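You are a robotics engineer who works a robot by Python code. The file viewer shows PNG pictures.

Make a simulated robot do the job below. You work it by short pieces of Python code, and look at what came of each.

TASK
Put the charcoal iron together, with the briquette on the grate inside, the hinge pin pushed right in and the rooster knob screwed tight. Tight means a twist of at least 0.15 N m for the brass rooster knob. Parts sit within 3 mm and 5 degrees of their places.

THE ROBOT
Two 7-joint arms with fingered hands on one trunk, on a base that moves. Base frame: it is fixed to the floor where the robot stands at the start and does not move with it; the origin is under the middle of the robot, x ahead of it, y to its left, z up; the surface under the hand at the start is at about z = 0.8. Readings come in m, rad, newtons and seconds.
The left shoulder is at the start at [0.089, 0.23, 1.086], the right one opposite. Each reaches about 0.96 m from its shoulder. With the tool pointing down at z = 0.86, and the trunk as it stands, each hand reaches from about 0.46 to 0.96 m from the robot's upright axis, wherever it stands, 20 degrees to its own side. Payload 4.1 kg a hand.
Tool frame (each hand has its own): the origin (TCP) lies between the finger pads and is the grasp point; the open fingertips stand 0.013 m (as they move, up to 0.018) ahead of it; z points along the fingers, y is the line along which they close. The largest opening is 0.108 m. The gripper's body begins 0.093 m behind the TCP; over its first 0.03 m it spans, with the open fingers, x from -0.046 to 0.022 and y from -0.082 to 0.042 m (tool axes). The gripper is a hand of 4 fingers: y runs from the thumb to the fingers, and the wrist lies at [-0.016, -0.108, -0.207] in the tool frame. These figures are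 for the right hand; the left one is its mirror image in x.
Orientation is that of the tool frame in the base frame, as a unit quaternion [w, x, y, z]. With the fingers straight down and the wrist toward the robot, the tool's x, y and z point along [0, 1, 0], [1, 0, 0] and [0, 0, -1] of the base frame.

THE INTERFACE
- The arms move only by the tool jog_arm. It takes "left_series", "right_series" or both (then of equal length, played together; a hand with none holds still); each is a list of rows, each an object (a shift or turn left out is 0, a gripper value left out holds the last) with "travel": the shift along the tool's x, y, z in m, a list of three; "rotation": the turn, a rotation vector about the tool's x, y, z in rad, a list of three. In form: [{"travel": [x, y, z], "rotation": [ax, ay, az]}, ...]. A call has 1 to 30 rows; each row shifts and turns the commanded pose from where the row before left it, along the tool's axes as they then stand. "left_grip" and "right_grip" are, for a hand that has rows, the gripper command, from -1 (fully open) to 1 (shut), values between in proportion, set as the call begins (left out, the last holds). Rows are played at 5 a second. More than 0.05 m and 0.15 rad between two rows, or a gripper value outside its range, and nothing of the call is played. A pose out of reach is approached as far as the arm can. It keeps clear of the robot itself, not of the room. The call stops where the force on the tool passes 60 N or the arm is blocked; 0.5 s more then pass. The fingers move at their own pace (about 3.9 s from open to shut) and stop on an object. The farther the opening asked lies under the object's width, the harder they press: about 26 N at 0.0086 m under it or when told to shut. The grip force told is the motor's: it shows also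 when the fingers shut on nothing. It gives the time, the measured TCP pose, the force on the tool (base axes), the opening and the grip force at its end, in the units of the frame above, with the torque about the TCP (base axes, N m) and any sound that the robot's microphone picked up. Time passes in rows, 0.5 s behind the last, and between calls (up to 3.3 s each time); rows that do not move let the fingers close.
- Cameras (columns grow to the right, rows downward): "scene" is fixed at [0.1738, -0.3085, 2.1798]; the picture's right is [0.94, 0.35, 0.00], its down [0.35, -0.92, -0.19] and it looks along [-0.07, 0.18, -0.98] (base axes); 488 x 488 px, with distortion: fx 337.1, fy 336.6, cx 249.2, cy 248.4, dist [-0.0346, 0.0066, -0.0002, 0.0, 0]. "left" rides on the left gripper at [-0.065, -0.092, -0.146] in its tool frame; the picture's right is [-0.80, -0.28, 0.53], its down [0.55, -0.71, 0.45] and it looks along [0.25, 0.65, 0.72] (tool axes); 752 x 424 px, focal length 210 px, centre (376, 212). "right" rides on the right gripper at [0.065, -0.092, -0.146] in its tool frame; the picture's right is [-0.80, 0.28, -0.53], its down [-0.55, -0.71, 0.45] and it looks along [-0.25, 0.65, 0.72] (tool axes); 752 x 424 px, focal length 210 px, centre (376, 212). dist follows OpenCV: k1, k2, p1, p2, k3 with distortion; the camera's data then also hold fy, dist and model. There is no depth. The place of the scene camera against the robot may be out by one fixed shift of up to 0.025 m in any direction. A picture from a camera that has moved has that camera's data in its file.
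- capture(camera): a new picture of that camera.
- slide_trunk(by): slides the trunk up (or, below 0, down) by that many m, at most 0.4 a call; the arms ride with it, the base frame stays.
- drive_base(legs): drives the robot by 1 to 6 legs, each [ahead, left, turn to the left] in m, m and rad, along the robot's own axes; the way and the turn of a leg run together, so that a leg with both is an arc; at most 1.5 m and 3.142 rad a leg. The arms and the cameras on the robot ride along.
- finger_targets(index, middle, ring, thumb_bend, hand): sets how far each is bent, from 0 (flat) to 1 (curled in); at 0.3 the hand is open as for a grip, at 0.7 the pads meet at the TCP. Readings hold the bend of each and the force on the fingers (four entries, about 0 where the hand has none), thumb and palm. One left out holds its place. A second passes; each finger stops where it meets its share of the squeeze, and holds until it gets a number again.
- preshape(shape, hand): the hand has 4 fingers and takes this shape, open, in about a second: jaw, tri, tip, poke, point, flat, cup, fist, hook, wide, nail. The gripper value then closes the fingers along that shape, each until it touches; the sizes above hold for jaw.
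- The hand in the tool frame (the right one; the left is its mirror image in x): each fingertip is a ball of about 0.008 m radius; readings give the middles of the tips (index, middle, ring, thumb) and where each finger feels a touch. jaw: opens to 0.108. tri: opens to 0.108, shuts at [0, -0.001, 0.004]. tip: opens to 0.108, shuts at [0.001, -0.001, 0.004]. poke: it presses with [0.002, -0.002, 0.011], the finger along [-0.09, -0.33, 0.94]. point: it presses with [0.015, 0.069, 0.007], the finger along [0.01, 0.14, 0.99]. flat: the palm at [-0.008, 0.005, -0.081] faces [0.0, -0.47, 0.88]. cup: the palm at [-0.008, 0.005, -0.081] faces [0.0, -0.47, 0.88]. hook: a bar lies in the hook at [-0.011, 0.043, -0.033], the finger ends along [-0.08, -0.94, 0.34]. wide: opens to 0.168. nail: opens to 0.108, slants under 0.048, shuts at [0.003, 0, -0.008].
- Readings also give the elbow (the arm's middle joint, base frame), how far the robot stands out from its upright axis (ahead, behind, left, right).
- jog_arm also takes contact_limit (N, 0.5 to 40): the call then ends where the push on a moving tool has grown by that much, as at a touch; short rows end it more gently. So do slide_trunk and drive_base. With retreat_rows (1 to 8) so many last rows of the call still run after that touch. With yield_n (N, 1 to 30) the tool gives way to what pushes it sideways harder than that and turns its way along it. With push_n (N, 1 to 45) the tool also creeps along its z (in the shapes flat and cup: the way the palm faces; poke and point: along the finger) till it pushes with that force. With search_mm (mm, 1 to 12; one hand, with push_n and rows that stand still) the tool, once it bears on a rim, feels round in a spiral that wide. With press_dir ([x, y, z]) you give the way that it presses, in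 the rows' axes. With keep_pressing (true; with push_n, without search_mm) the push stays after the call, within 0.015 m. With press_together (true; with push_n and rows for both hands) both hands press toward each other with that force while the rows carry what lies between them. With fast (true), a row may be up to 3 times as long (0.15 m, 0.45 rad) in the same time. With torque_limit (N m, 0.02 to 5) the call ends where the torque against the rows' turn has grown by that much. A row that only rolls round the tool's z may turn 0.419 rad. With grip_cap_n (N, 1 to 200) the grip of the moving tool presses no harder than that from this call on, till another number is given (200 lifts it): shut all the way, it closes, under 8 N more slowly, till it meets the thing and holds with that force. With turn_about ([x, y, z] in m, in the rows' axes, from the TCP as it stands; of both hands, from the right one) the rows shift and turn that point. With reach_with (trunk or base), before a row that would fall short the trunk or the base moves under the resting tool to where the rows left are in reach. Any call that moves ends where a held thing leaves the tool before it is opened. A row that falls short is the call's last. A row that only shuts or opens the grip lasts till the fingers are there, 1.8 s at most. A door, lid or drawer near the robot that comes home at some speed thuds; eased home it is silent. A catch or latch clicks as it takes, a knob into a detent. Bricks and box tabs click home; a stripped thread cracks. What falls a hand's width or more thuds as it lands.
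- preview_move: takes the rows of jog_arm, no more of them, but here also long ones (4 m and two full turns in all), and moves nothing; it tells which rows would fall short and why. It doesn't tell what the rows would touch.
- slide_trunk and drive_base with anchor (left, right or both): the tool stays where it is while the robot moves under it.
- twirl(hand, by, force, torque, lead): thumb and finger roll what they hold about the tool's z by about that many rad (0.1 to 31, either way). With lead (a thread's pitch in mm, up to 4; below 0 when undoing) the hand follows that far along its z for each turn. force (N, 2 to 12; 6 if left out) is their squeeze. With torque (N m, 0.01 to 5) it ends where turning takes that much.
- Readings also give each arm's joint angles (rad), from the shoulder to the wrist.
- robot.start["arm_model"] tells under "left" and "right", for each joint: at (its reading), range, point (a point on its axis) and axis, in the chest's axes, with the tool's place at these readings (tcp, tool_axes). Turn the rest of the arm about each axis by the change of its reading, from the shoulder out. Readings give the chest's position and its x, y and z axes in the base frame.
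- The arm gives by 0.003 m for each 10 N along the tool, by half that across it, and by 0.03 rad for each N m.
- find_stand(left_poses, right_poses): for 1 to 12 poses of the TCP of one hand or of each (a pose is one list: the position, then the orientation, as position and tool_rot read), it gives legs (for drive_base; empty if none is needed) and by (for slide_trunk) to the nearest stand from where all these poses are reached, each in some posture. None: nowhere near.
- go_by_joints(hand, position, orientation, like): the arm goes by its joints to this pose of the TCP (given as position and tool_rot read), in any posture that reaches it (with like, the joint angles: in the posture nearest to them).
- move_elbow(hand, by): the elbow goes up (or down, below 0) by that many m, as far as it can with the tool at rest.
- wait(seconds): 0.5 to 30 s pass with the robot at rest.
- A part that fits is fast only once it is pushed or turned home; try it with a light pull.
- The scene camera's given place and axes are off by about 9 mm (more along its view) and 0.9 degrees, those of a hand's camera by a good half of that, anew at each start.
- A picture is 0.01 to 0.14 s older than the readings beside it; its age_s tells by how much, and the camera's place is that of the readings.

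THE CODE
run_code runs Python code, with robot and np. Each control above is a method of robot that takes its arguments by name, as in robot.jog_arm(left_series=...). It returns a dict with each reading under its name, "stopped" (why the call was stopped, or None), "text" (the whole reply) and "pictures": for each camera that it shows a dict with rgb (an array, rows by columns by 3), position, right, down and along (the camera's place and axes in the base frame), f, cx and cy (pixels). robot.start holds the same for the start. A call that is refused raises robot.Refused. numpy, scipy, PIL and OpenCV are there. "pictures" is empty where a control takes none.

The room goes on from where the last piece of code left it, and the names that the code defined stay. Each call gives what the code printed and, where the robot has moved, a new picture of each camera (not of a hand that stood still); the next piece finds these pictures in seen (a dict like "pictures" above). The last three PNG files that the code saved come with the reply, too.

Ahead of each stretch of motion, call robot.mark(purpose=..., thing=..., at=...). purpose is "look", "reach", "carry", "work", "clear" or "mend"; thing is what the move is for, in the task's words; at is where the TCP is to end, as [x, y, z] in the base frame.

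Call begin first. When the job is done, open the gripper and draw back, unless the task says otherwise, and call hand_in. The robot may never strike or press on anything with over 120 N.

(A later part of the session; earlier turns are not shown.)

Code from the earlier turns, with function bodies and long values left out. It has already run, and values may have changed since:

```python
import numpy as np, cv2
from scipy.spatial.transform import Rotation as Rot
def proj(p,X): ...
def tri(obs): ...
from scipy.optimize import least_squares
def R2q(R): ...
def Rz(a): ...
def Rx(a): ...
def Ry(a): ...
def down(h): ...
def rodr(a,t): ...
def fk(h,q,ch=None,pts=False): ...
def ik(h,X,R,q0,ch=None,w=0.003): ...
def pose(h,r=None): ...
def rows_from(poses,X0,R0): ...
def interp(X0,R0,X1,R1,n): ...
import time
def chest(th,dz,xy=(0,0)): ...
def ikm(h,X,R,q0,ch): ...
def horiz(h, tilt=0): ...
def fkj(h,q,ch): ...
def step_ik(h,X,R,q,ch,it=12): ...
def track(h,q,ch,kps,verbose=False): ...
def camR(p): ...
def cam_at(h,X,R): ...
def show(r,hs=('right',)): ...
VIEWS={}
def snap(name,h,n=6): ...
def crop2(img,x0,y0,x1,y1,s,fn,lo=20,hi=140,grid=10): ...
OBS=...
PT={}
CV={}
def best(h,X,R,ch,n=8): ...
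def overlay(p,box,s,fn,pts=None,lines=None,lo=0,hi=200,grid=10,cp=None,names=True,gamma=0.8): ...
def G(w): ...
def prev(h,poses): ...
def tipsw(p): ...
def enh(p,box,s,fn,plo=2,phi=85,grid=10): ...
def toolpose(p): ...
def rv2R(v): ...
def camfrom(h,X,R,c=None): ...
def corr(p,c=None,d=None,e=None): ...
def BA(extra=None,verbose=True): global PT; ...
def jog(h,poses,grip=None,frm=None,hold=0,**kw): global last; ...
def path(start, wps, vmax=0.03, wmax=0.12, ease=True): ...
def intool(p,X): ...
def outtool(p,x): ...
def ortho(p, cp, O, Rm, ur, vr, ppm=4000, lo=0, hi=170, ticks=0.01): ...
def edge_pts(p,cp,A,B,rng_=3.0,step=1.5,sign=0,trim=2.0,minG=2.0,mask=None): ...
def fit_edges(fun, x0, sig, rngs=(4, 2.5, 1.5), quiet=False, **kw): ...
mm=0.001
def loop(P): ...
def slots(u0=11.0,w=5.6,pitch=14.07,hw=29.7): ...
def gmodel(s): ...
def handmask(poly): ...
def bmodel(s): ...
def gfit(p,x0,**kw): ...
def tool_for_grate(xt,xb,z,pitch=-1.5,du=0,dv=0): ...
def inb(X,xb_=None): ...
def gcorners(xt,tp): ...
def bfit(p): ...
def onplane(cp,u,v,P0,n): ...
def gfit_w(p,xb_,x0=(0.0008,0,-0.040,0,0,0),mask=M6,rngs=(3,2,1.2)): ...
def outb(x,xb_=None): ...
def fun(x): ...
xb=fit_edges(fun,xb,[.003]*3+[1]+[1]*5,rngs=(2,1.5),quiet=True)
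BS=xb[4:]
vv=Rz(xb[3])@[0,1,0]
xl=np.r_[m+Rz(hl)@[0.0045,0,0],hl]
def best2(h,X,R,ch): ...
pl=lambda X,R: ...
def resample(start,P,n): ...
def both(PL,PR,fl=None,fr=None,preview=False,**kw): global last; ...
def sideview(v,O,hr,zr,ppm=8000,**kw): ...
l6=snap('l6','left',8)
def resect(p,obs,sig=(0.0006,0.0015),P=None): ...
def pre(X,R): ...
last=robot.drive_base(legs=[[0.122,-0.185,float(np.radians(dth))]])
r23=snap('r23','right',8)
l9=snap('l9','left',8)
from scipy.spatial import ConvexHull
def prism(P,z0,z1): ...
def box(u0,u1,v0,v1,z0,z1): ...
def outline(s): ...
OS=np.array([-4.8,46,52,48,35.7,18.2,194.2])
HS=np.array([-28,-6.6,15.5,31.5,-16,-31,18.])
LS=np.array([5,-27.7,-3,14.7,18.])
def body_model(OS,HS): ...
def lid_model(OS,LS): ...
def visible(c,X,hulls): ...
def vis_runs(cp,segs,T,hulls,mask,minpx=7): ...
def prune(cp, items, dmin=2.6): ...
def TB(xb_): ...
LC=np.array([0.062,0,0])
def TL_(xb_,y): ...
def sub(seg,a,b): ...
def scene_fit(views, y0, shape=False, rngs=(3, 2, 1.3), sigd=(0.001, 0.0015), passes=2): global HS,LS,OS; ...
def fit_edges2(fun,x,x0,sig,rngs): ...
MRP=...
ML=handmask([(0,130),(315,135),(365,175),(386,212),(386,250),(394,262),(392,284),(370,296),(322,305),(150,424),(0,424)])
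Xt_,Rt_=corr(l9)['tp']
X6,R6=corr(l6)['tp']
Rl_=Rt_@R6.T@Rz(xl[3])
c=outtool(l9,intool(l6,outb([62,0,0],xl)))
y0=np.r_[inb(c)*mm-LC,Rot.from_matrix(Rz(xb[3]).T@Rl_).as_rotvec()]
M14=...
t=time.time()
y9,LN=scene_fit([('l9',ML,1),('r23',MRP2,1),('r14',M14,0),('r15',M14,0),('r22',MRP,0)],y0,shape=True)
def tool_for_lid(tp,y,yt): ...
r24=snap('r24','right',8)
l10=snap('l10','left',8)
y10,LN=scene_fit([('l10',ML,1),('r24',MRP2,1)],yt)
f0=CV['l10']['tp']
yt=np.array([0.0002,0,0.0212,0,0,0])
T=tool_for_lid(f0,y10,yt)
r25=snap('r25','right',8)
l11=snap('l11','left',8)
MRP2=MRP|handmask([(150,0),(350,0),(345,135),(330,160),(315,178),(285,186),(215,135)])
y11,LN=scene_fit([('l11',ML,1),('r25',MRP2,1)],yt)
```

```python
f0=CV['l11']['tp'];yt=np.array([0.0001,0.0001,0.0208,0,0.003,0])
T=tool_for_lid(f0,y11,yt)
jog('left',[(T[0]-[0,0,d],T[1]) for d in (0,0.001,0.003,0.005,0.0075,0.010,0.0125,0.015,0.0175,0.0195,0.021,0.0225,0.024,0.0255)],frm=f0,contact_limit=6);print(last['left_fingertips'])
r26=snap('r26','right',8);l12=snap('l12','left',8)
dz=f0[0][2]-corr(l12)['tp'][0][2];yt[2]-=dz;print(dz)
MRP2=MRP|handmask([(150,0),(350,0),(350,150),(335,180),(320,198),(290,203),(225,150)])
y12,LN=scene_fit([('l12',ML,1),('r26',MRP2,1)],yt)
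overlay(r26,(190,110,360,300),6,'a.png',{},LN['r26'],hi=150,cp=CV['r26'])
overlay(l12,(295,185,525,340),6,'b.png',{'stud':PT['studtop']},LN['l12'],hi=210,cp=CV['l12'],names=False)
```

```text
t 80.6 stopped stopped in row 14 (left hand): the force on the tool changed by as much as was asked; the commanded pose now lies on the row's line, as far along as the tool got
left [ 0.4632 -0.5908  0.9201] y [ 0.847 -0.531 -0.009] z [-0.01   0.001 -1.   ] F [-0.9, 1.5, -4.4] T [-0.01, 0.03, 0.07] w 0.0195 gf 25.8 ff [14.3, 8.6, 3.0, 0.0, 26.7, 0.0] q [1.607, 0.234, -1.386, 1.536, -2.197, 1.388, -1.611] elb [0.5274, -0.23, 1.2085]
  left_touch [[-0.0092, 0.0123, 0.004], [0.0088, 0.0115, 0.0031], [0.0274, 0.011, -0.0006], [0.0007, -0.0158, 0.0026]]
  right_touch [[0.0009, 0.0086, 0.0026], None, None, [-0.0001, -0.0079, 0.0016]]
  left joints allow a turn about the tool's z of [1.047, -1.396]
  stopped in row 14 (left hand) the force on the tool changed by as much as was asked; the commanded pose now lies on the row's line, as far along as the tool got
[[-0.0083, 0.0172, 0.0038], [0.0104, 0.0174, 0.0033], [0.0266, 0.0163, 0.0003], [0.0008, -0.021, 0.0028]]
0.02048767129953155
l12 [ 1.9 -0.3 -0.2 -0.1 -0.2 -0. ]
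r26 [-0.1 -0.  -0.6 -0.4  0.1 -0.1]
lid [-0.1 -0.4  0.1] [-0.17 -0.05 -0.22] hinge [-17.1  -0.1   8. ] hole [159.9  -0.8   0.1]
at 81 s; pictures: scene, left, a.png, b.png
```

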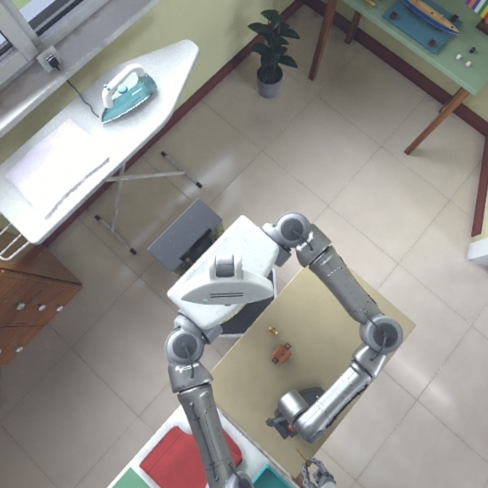

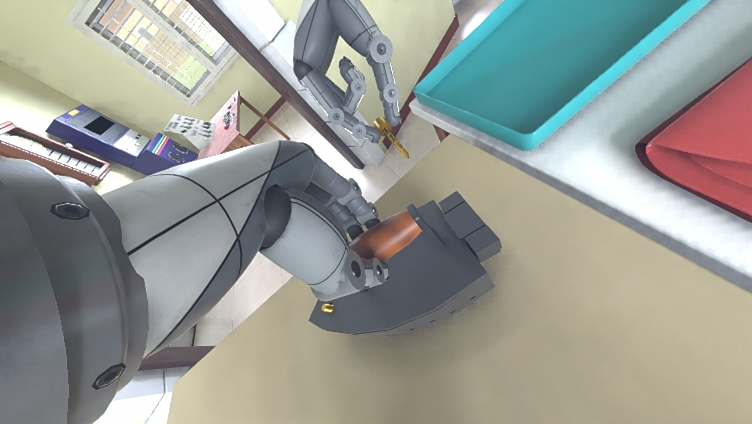

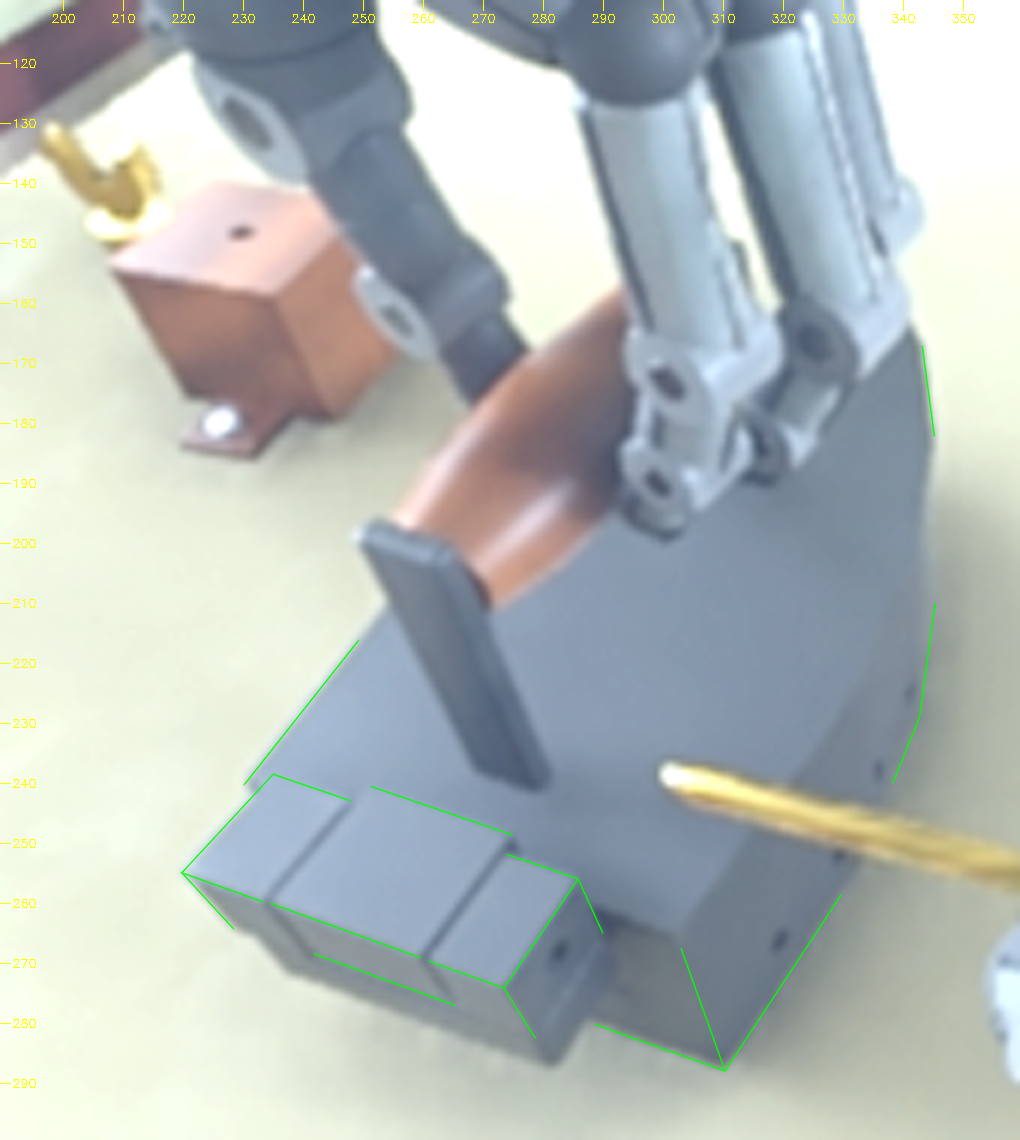

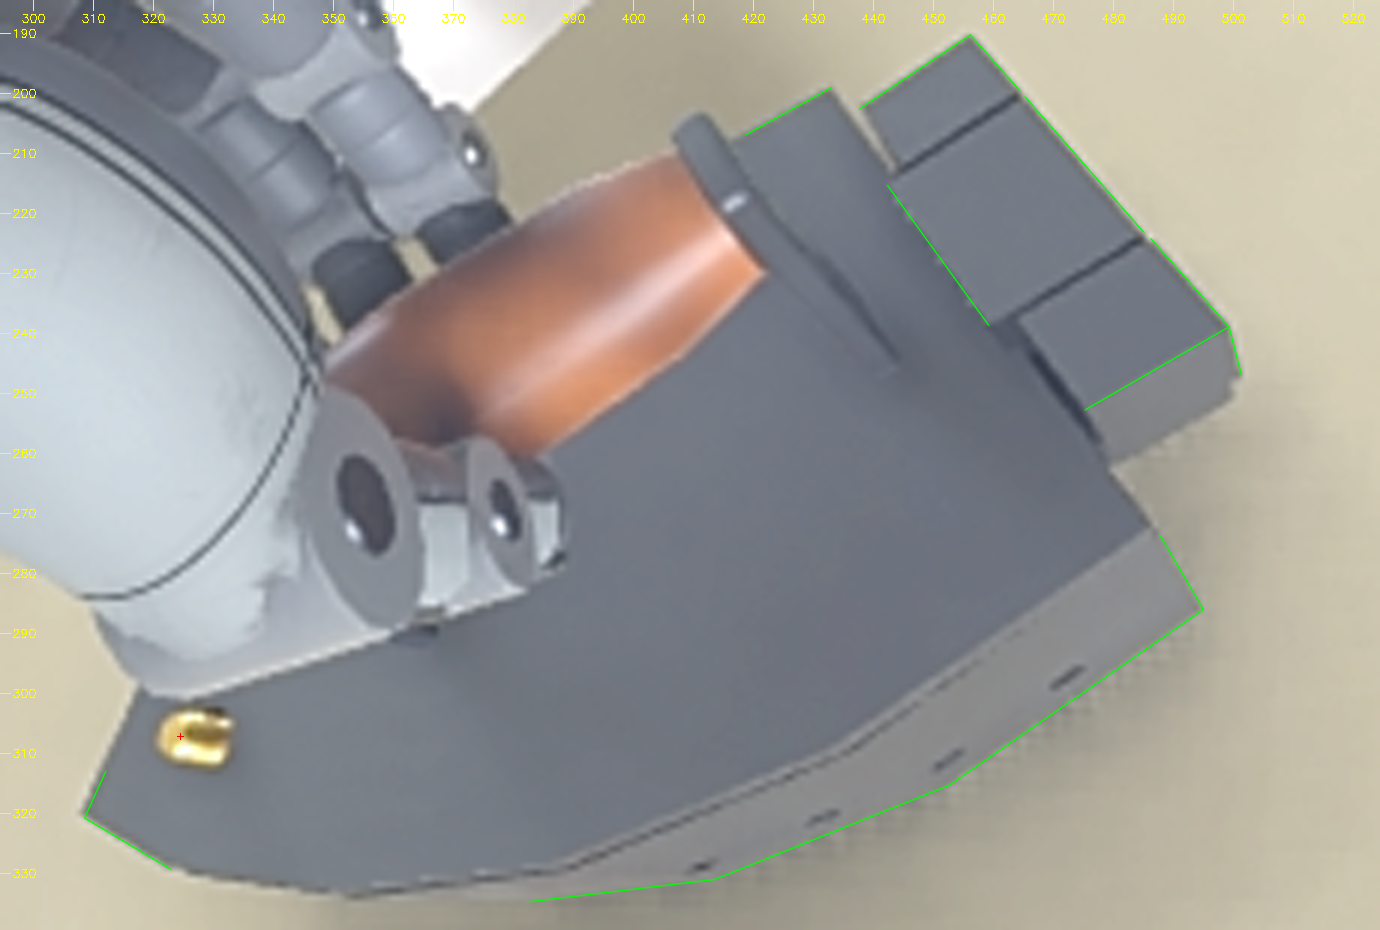

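```python
def pin_fit(views,tip0,dir0,span=(0.006,0.054),rngs=(3,2,1.3),sig=(0.002,0.04)):
    dir0=np.array(dir0)/np.linalg.norm(dir0);e1=np.cross(dir0,[0,0,1.]);e1/=np.linalg.norm(e1);e2=np.cross(dir0,e1)
    def un(x):
        d=dir0+x[2]*e1+x[3]*e2;return tip0+x[0]*e1+x[1]*e2,d/np.linalg.norm(d)
    def fun(x):
        T,d=un(x);o=[]
        for v in views:
            sp=span[v] if isinstance(span,dict) else span
            cp=CV[v];n=np.cross(d,T-cp['position']);n/=np.linalg.norm(n)
            for s in (1,-1): o.append((VIEWS[v],cp,T-d*sp[0]+s*n*x[4],T-d*sp[1]+s*n*x[4]))
        return o
    x=fit_edges(fun,[0,0,0,0,0.0025],[sig[0]]*2+[sig[1]]*2+[0.0002],rngs=rngs,trim=1.0)
    T,d=un(x);print('tip',inb(T),'head',inb(T-d*0.0635),'dir',(Rz(xb[3]).T@d).round(3))
    return T,d,[[s[2],s[3]] for s in fun(x)]
overlay(l12,(355,100,435,175),12,'a.png',{},hi=230,cp=CV['l12'])
overlay(r26,(290,220,390,280),12,'b.png',{},hi=230,cp=CV['r26'])
enh(r26,(265,250,300,290),24,'c.png',1,70,5)
```

```text
[35.   42.   53.98] [76. 87. 94.]
at 81 s; pictures: a.png, b.png, c.png
```

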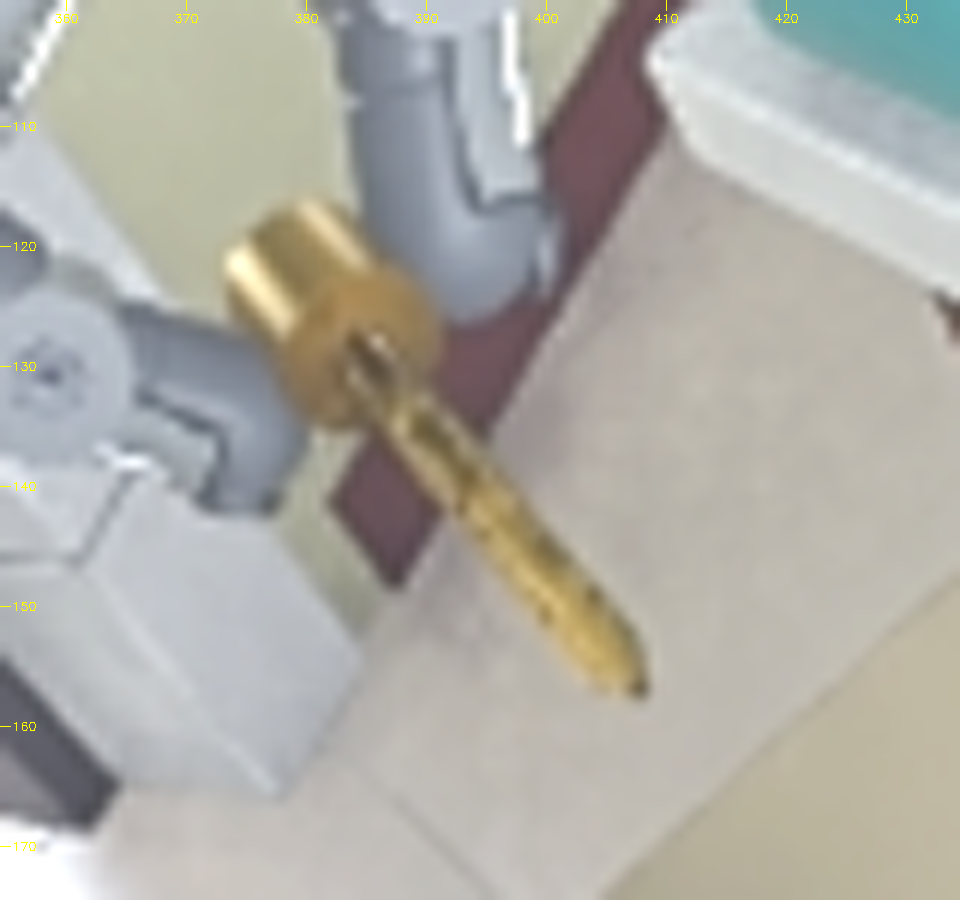

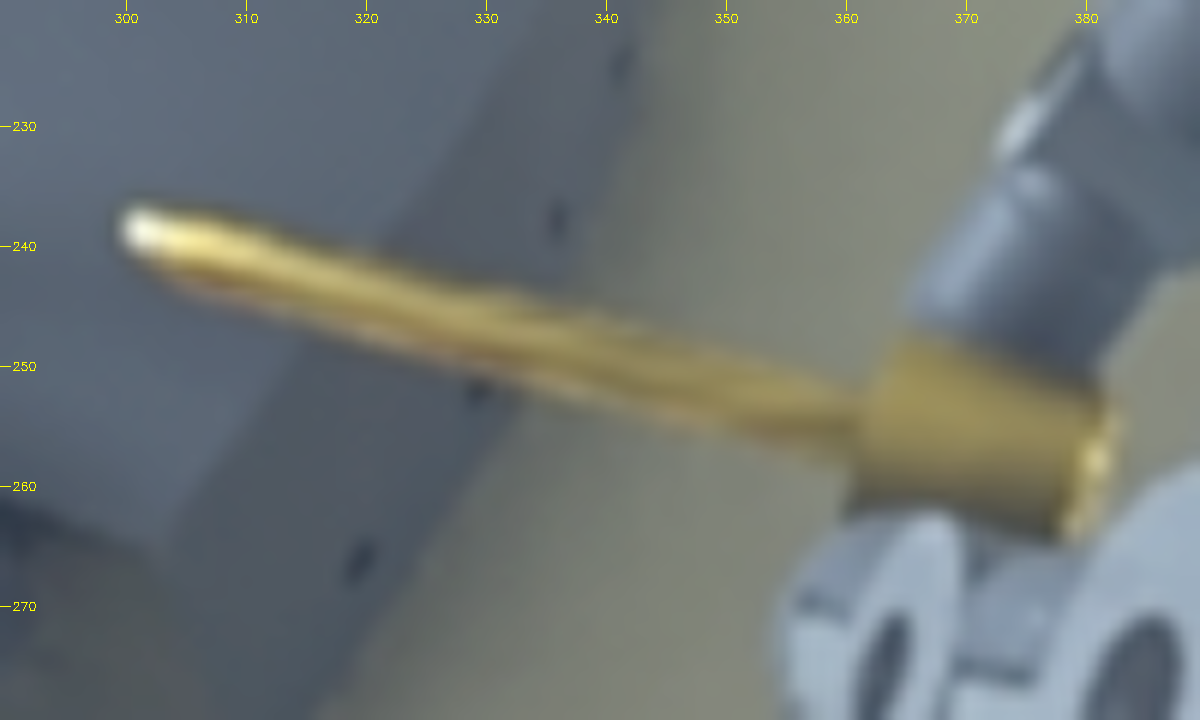

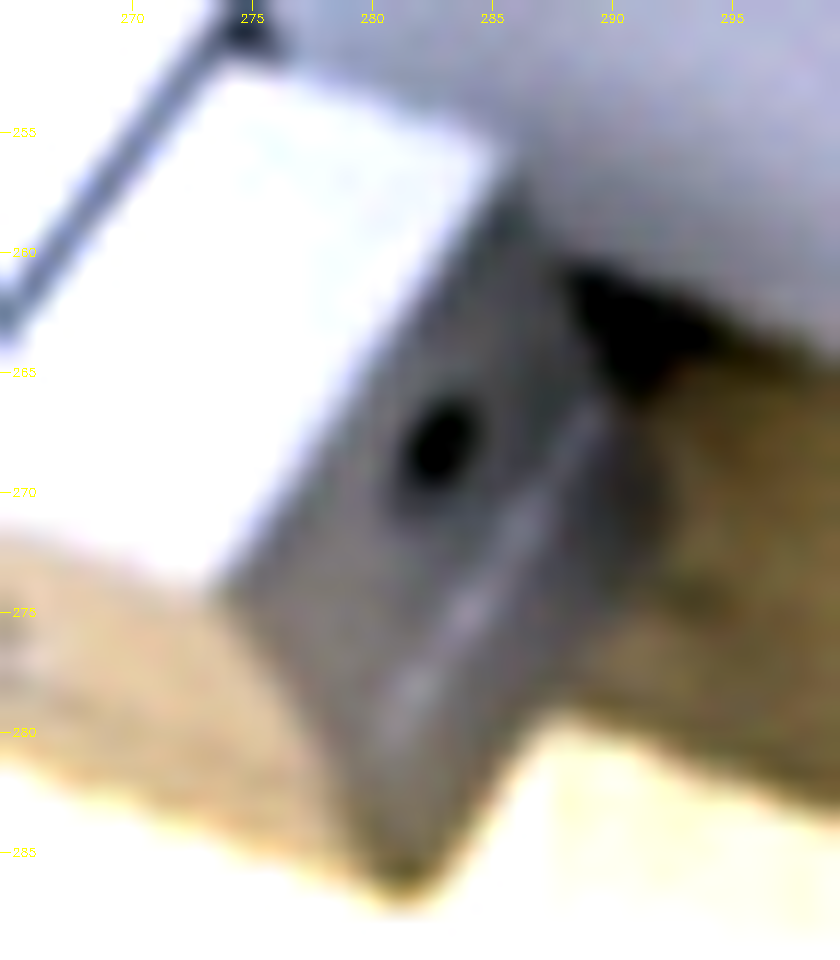

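```python
A,e=tri([(CV['r26'],300.4,238.5),(CV['l12'],407.6,157)]);B,e2=tri([(CV['r26'],362,255.2),(CV['l12'],384.5,128.7)]);print(inb(A),e,inb(B),e2,np.linalg.norm(A-B))
T,d,LL=pin_fit(['r26','l12'],A,A-B,span={'r26':(0.006,0.052),'l12':(0.006,0.046)})
tp=CV['r26']['tp'];ptip=tp[1].T@(T-tp[0]);pdir=tp[1].T@d;print(ptip,pdir)
print('outer hole',inb(onplane(CV['r26'],282.7,268.6,outb([0,-30.1,0]),vv)),'blind hole',inb(onplane(CV['r23'],244.5,256.8,outb([0,15.7,0]),vv)),'inner',[inb(onplane(CV[v],*OBS[v]['holeIn'],outb([0,-15.9,0]),vv)) for v in ('r14','r15')])
def tool_for_pin(tp,T,d,tip_b,dir_b=(0,1,0)):
    dt=Rz(xb[3])@np.array(dir_b,float);dt/=np.linalg.norm(dt);Q=rv2R(np.cross(d,dt));return outb(tip_b)+Q@(tp[0]-T),Q@tp[1]
G1=tool_for_pin(tp,T,d,[-17,-36,8.3]);G2=tool_for_pin(tp,T,d,[-17,10,8.3])
P=path(tp,[(G1[0]-vv*0.012+[0,0,0.008],G1[1]),G1],0.015);prev('right',P+[G2])
```

```text
[ -7.9 -57.4  68.4] [0.00011522860494367896, 0.00011522860494357092] [  -6.7 -112.8   71.6] [1.2704057125414326e-05, 1.2704057125369861e-05] 0.055536061915999975
fit [-0.0004  0.0021 -0.0122  0.0243  0.0026] sd [0.0001 0.0003 0.0051 0.0108 0.    ]
  edge res [(28, -0.08), (27, 0.04), (14, 0.05), (16, -0.08)]
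tip [ -8.3 -57.5  66.3] head [  -6.1 -120.7   71.5] dir [-0.034  0.996 -0.082]
[ 0.0539 -0.0023  0.0342] [ 0.8443 -0.0301  0.5351]
outer hole [-16.5 -30.1   8.3] blind hole [-17.7  15.7   8.1] inner [array([-17.3, -15.9,   7.6]), array([-17.1, -15.9,   8.1])]
every row is in reach
right fingertips at the last pose, as now bent (base frame): [[0.475, -0.673, 0.866], [0.504, -0.71, 0.917], [0.519, -0.722, 0.915], [0.462, -0.697, 0.867]]
at 81 s; pictures: scene
```

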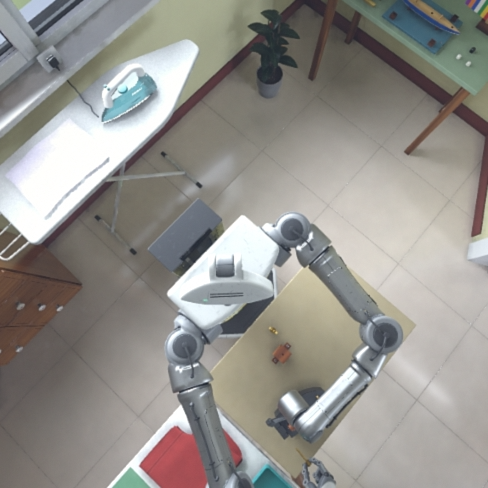

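```python
robot.mark(purpose='carry',thing='hinge pin',at=outb([-17,-55,9]).tolist())
Pp=tp[0]+tp[1]@np.array([0.0005,0,0.0025]);d=(A-B)/np.linalg.norm(A-B)+(A-Pp)/np.linalg.norm(A-Pp);d/=np.linalg.norm(d);T=A
ptip=tp[1].T@(T-tp[0]);pdir=tp[1].T@d;print(ptip,pdir)
G1=tool_for_pin(tp,T,d,[-17,-37,8.3])
P=path(tp,[(G1[0]-vv*0.012+[0,0,0.008],G1[1]),G1],0.015)
fl=pose('left')
both([(fl[0]-[0,0,0.003],fl[1])],P,fl,tp)
r27=snap('r27','right',8);l13=snap('l13','left',8)
MRP3=MRP|handmask([(150,0),(390,0),(385,150),(360,175),(300,175),(240,130)])
y13,LN=scene_fit([('l13',ML,1),('r27',MRP3,1)],y12)
tp=CV['r27']['tp'];pp={'tip':tp[0]+tp[1]@ptip,'sh':tp[0]+tp[1]@(ptip-pdir*0.0555),'hole':outb([-17,-30.1,8.2])};print({k:inb(v) for k,v in pp.items()})
overlay(r27,(215,170,395,280),7,'a.png',pp,LN['r27'],hi=170,cp=CV['r27'],names=False)
overlay(l13,(385,125,505,250),9,'b.png',pp,LN['l13'],hi=230,cp=CV['l13'],names=False)
```

```text
[ 0.055  -0.0019  0.0324] [ 0.867  -0.0239  0.4978]
t 82.5 stopped None
left [ 0.464  -0.5901  0.9203] y [ 0.847 -0.531 -0.011] z [-0.011  0.003 -1.   ] F [1.8, 1.4, 0.7] T [0.06, 0.02, 0.02] w 0.0196 gf 25.6 ff [13.8, 8.7, 4.2, 0.0, 26.1, 0.1] q [1.606, 0.232, -1.388, 1.534, -2.199, 1.386, -1.613] elb [0.5242, -0.2306, 1.208]
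right [ 0.5111 -0.7111  0.8698] y [0.516 0.857 0.006] z [-0.425  0.262 -0.867] F [-0.1, -0.6, -0.4] T [0.0, 0.02, -0.01] w 0.0159 gf 12.2 ff [9.5, 0.0, 0.0, 0.0, 9.5, 0.0] q [1.389, 0.874, -2.119, 0.852, -0.129, 1.398, 1.623] elb [0.2556, -0.7715, 1.1838]
  left_touch [[-0.0085, 0.012, 0.0028], [0.0095, 0.0118, 0.0026], [0.0273, 0.0108, -0.0008], [0.0011, -0.0159, 0.002]]
  right_touch [[0.0006, 0.0083, 0.0046], None, None, [0.0003, -0.0085, 0.002]]
  left joints allow a turn about the tool's z of [1.047, -1.396]
  right joints allow a turn about the tool's z of [1.222, -0.349]
l13 [ 1.5 -0.7 -0.5 -0.3 -1.3 -0.5]
r27 [ 0.5  0.8  0.5 -0.7  0.7 -1.2]
lid [ 0.1 -0.2  0.8] [-0.1  -0.69 -0.88] hinge [-16.9   1.    7.8] hole [160.1  -1.8   1.9]
{'tip': array([-17.4, -37.4,   9.2]), 'sh': array([-17.5, -92.9,   9.2]), 'hole': array([-17. , -30.1,   8.2])}
at 83 s; pictures: scene, right, a.png, b.png
```

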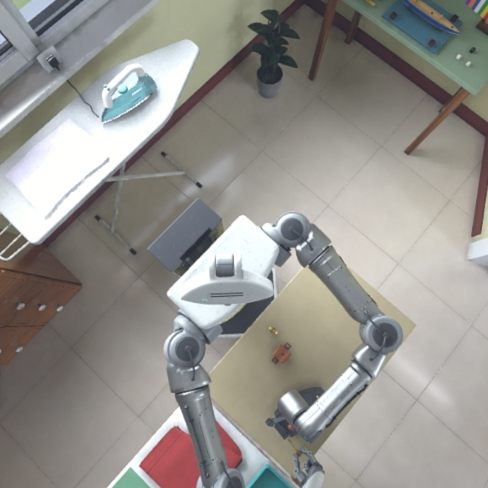

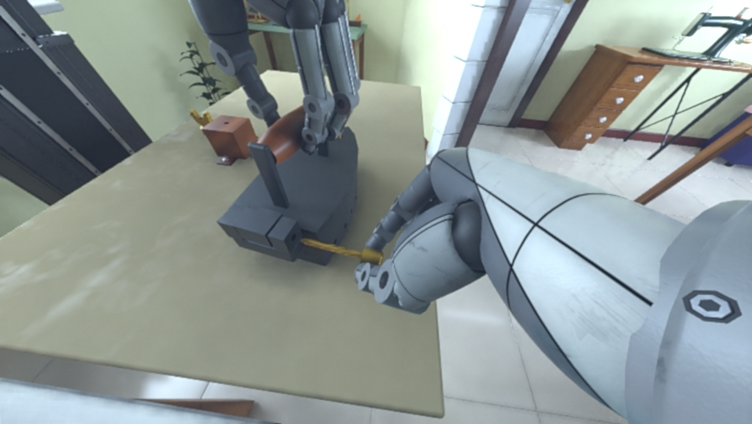

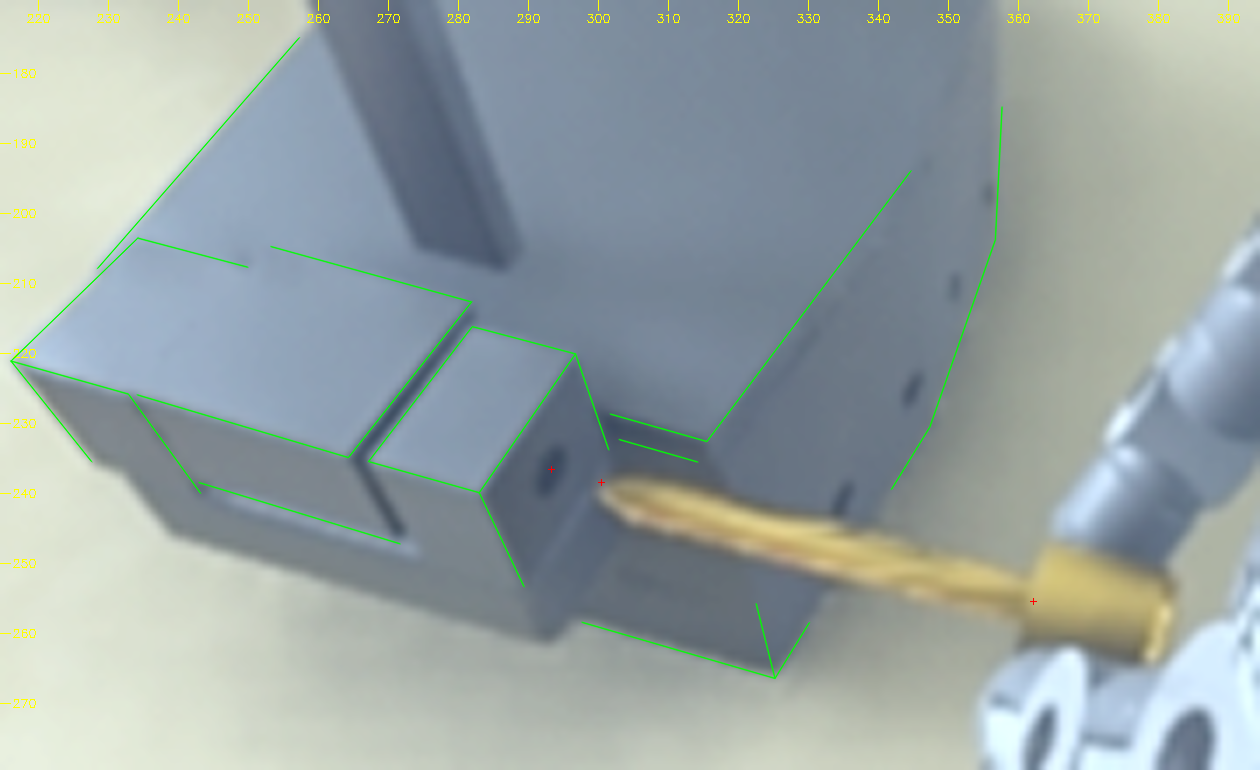

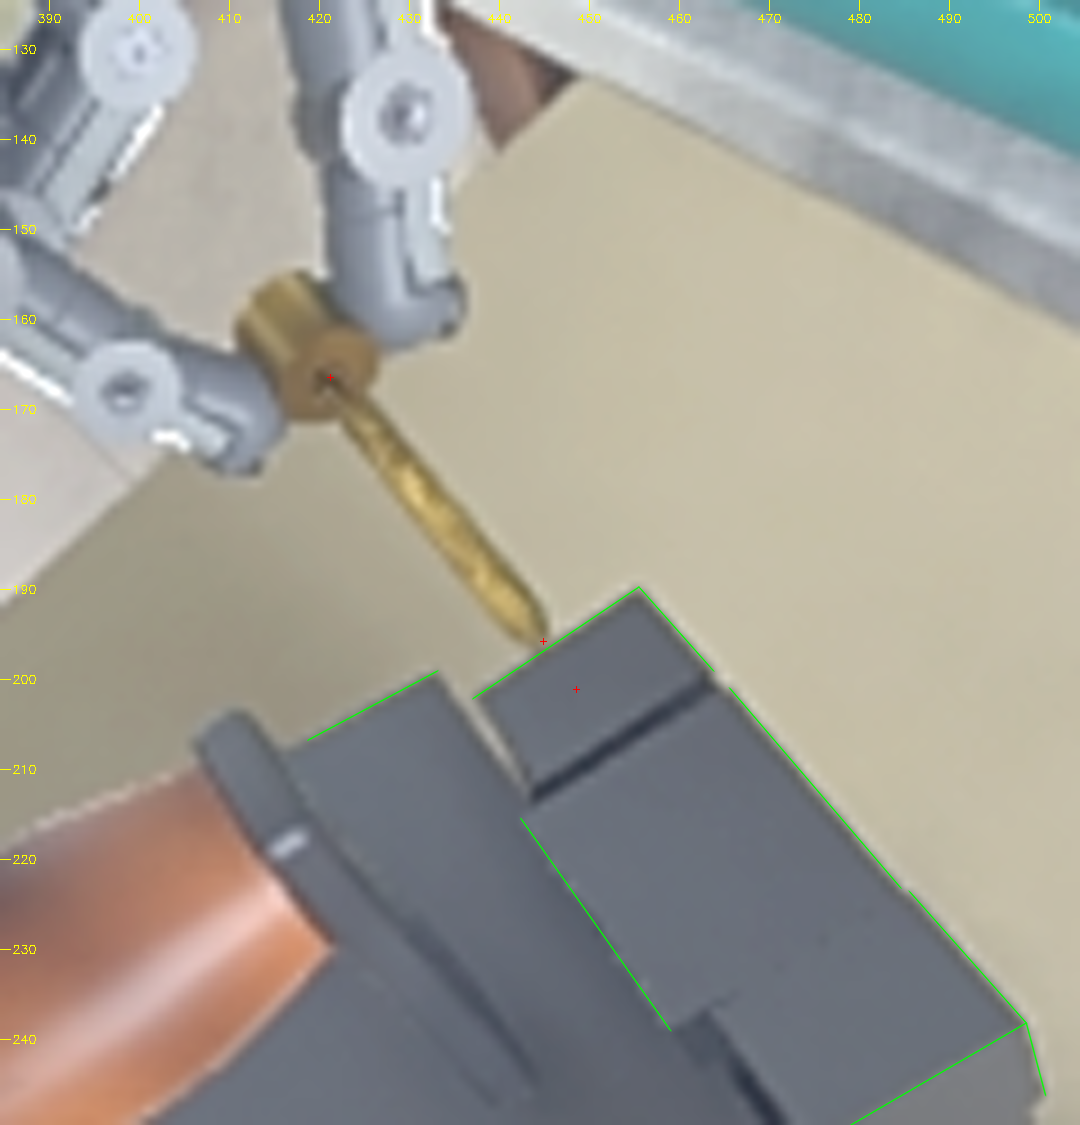

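```python
A,e=tri([(CV['r27'],300,240),(CV['l13'],444.8,196)]);B,e2=tri([(CV['r27'],362,255.5),(CV['l13'],420.5,166)]);print(inb(A),e,inb(B),e2,np.linalg.norm(A-B))
print('outer hole',inb(onplane(CV['r27'],293.3,237,outb([0,-30.1,0]),vv)))
print([inb(onplane(CV['r27'],300,240,outb([0,0,z]),np.array([0,0,1.]))) for z in (7,8,9,10)])
```

```text
[-17.8 -37.6   8.2] [0.000674250510023911, 0.0006742505100238403] [-17.5 -93.2  10. ] [0.00044067675327578044, 0.0004406767532757654] 0.05563264767016985
outer hole [-17.2 -30.1   7.7]
[array([-17.8, -36.7,   7. ]), array([-18.4, -37.2,   8. ]), array([-18.9, -37.7,   9. ]), array([-19.5, -38.3,  10. ])]
at 83 s; pictures: none, as the robot has not moved
```

```python
robot.mark(purpose='work',thing='hinge pin',at=outb([-17,-58,10]).tolist())
tp=CV['r27']['tp'];T=outb([-18.2,-37.5,8.0]);d=Rz(xb[3])@np.array([-0.012,1,-0.022]);d/=np.linalg.norm(d)
P=[tool_for_pin(tp,T,d,[-17.2,v,8.0]) for v in (-37,-35.5,-33.5,-31.5,-29.5,-27,-24,-21,-18,-15,-12,-9,-5.5,-2,1.5,4)]
jog('right',P,frm=tp,contact_limit=3.5)
r28=snap('r28','right',8);l14=snap('l14','left',8)
y14,LN=scene_fit([('l14',ML,1),('r28',MRP3,1)],y13)
tp=CV['r28']['tp'];pp={'tip':tp[0]+tp[1]@ptip,'sh':tp[0]+tp[1]@(ptip-pdir*0.0555),'hole':outb([-17.2,-30.1,8])};print({k:inb(v) for k,v in pp.items()})
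overlay(r28,(235,170,415,300),7,'a.png',pp,LN['r28'],hi=170,cp=CV['r28'],names=False)
overlay(l14,(385,125,505,250),9,'b.png',pp,LN['l14'],hi=230,cp=CV['l14'],names=False)
```

```text
t 86.2 stopped None
right [ 0.4758 -0.6881  0.8707] y [0.528 0.849 0.004] z [-0.435  0.274 -0.858] F [0.9, -0.6, -0.9] T [-0.02, 0.02, 0.03] w 0.0159 gf 12.0 ff [9.0, 0.0, 0.0, 0.0, 9.7, 0.0] q [1.412, 0.986, -2.1, 1.105, -0.182, 1.264, 1.67] elb [0.226, -0.7942, 1.2067]
  left_touch [[-0.0079, 0.0132, 0.0028], [0.0098, 0.0122, 0.0029], [0.0269, 0.011, -0.0011], [0.0014, -0.0162, 0.0016]]
  right_touch [[0.0012, 0.0077, 0.0033], None, None, [0.0012, -0.0077, 0.0031]]
  right joints allow a turn about the tool's z of [1.047, -0.698]
l14 [ 1.5 -0.6 -0.5 -0.3 -1.  -0.7]
r28 [ 0.4  0.7  0.7 -0.1  0.4 -0.5]
lid [-0.1  0.   0.3] [-0.02 -0.25 -0.69] hinge [-17.2   1.    7.9] hole [159.8  -1.2   0.7]
{'tip': array([-15.5,   4.2,  10.9]), 'sh': array([-16.2, -51.3,   9.8]), 'hole': array([-17.2, -30.1,   8. ])}
at 86 s; pictures: scene, right, a.png, b.png
```

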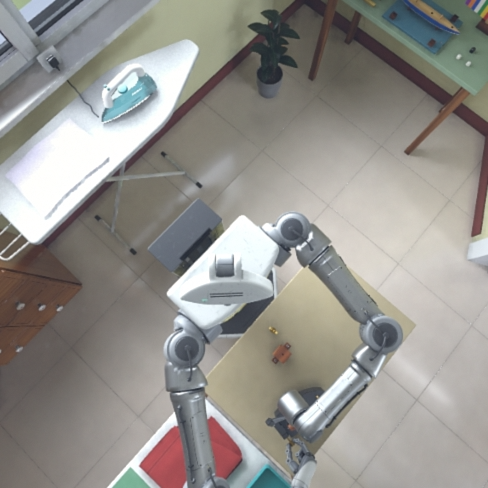

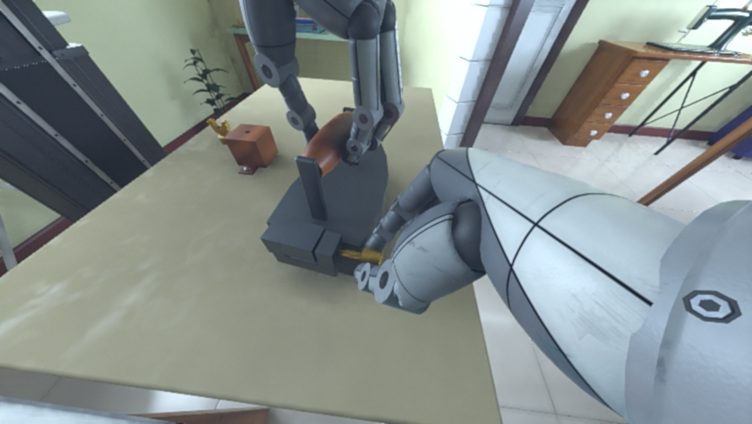

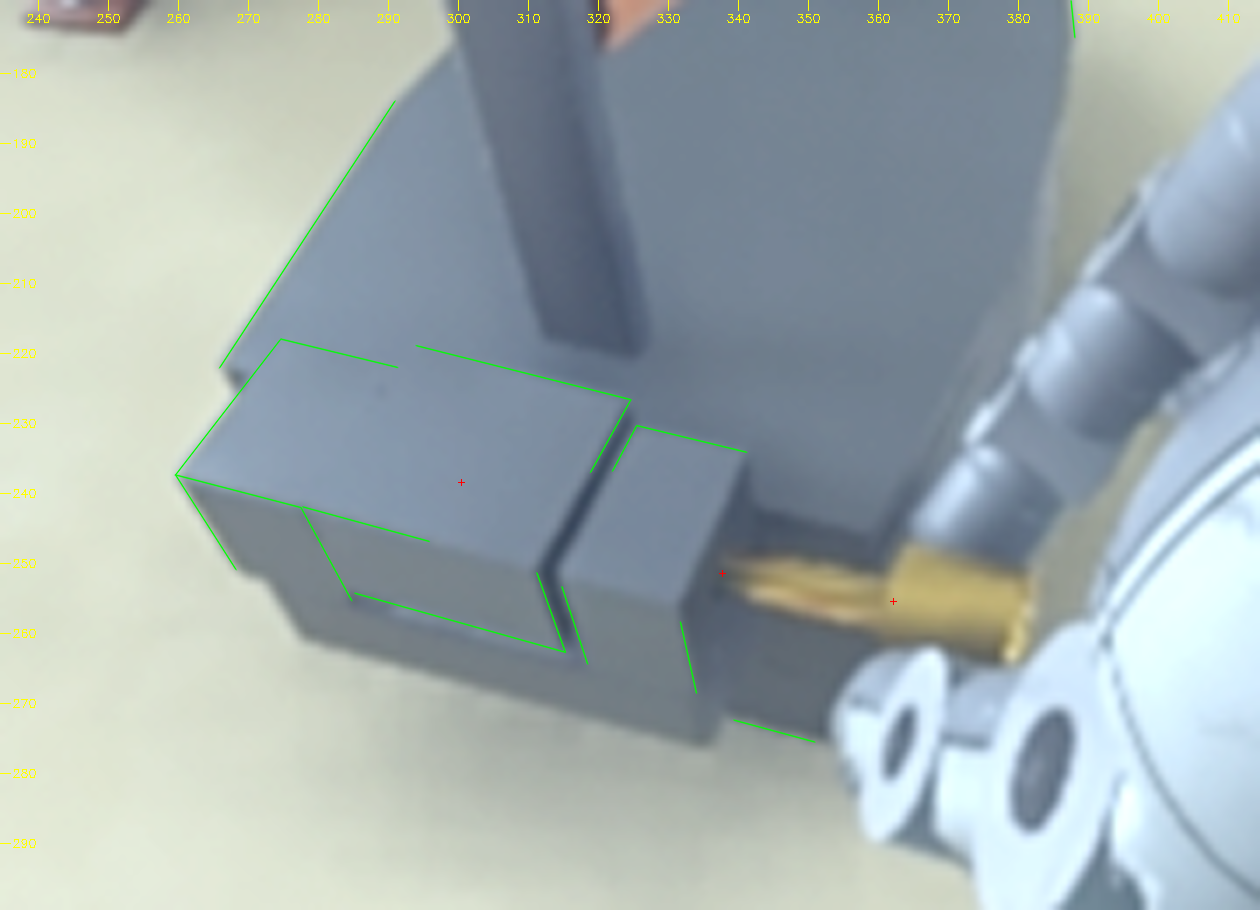

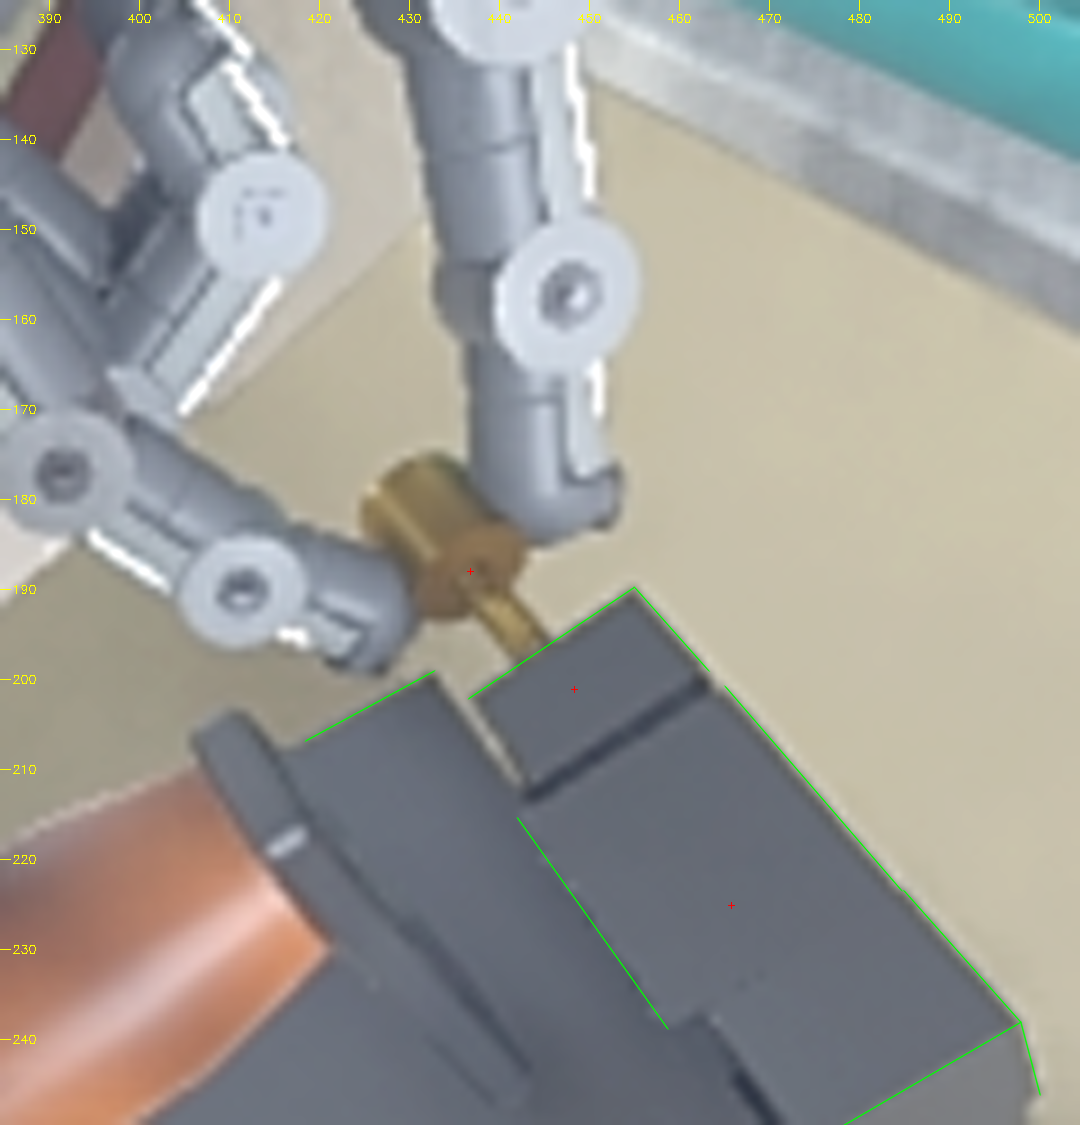

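```python
tp=CV['r28']['tp'];Rp=tp[1];print(inb(tp[0]+Rp@[0.001,0,0.004]))
def at_idx(b): return outb(b)-Rp@np.array([0.001,0.007,0.004]),Rp
jog('right',[tp,tp,tp,(tp[0]-vv*0.005,Rp),(tp[0]-vv*0.014,Rp),(tp[0]-vv*0.022,Rp)],G(0.027),frm=tp)
f0=pose('right')
jog('right',interp(*f0,*at_idx([-15,-80,7.5]),2),1.0,hold=4);print(last['right_fingertips'])
r29=snap('r29','right',8);l15=snap('l15','left',8)
print({k:inb(v) for k,v in tipsw(r29).items()})
overlay(r29,(235,170,415,300),7,'a.png',tipsw(r29),hi=170,names=False)
overlay(l15,(385,125,505,250),9,'b.png',tipsw(r29),hi=230,cp=CV['l14'],names=False)
```

```text
[-15.9 -56.7   7.5]
t 88.7 stopped None
right [ 0.4936 -0.6986  0.8669] y [0.53  0.848 0.005] z [-0.436  0.277 -0.856] F [-0.4, 0.8, 0.7] T [0.02, 0.02, 0.02] w 0.0274 gf 0.0 ff [0.0, 0.1, 0.1, 0.1, 0.0, 0.0] q [1.393, 0.927, -2.101, 0.967, -0.155, 1.339, 1.655] elb [0.2423, -0.7841, 1.1894]
  left_touch [[-0.0084, 0.0122, 0.0027], [0.0096, 0.0119, 0.0029], [0.027, 0.0105, -0.0012], [0.0009, -0.0163, 0.0022]]
  right joints allow a turn about the tool's z of [1.222, -0.524]
t 90.4 stopped None
right [ 0.4929 -0.7041  0.8738] y [0.53  0.848 0.005] z [-0.436  0.277 -0.856] F [0.4, -0.6, 0.0] T [-0.01, 0.0, -0.03] w 0.0 gf 2.9 ff [0.0, 0.1, 0.0, 0.0, 0.0, 0.0] q [1.395, 0.93, -2.101, 0.953, -0.155, 1.356, 1.651] elb [0.2388, -0.7835, 1.1938]
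  left_mean force [1.07, 1.3, -0.27]
  left_touch [[-0.0086, 0.0134, 0.003], [0.0103, 0.0122, 0.0028], [0.0269, 0.0111, -0.0014], [0.0014, -0.0154, 0.0021]]
  right_mean force [-0.07, 0.19, 0.02]
  right joints allow a turn about the tool's z of [1.222, -0.524]
[[0.002, 0.0061, 0.0045], [-0.0099, -0.0032, -0.0539], [-0.0266, -0.0066, -0.0625], [0.001, -0.0059, 0.0029]]
{'t0': array([-15.5, -79.3,  10.2]), 't1': array([ -26.6, -119.2,   54. ]), 't2': array([ -30.7, -137.8,   52.7]), 't3': array([-27.5, -80.5,  11. ])}
at 90 s; pictures: scene, right, a.png, b.png
```

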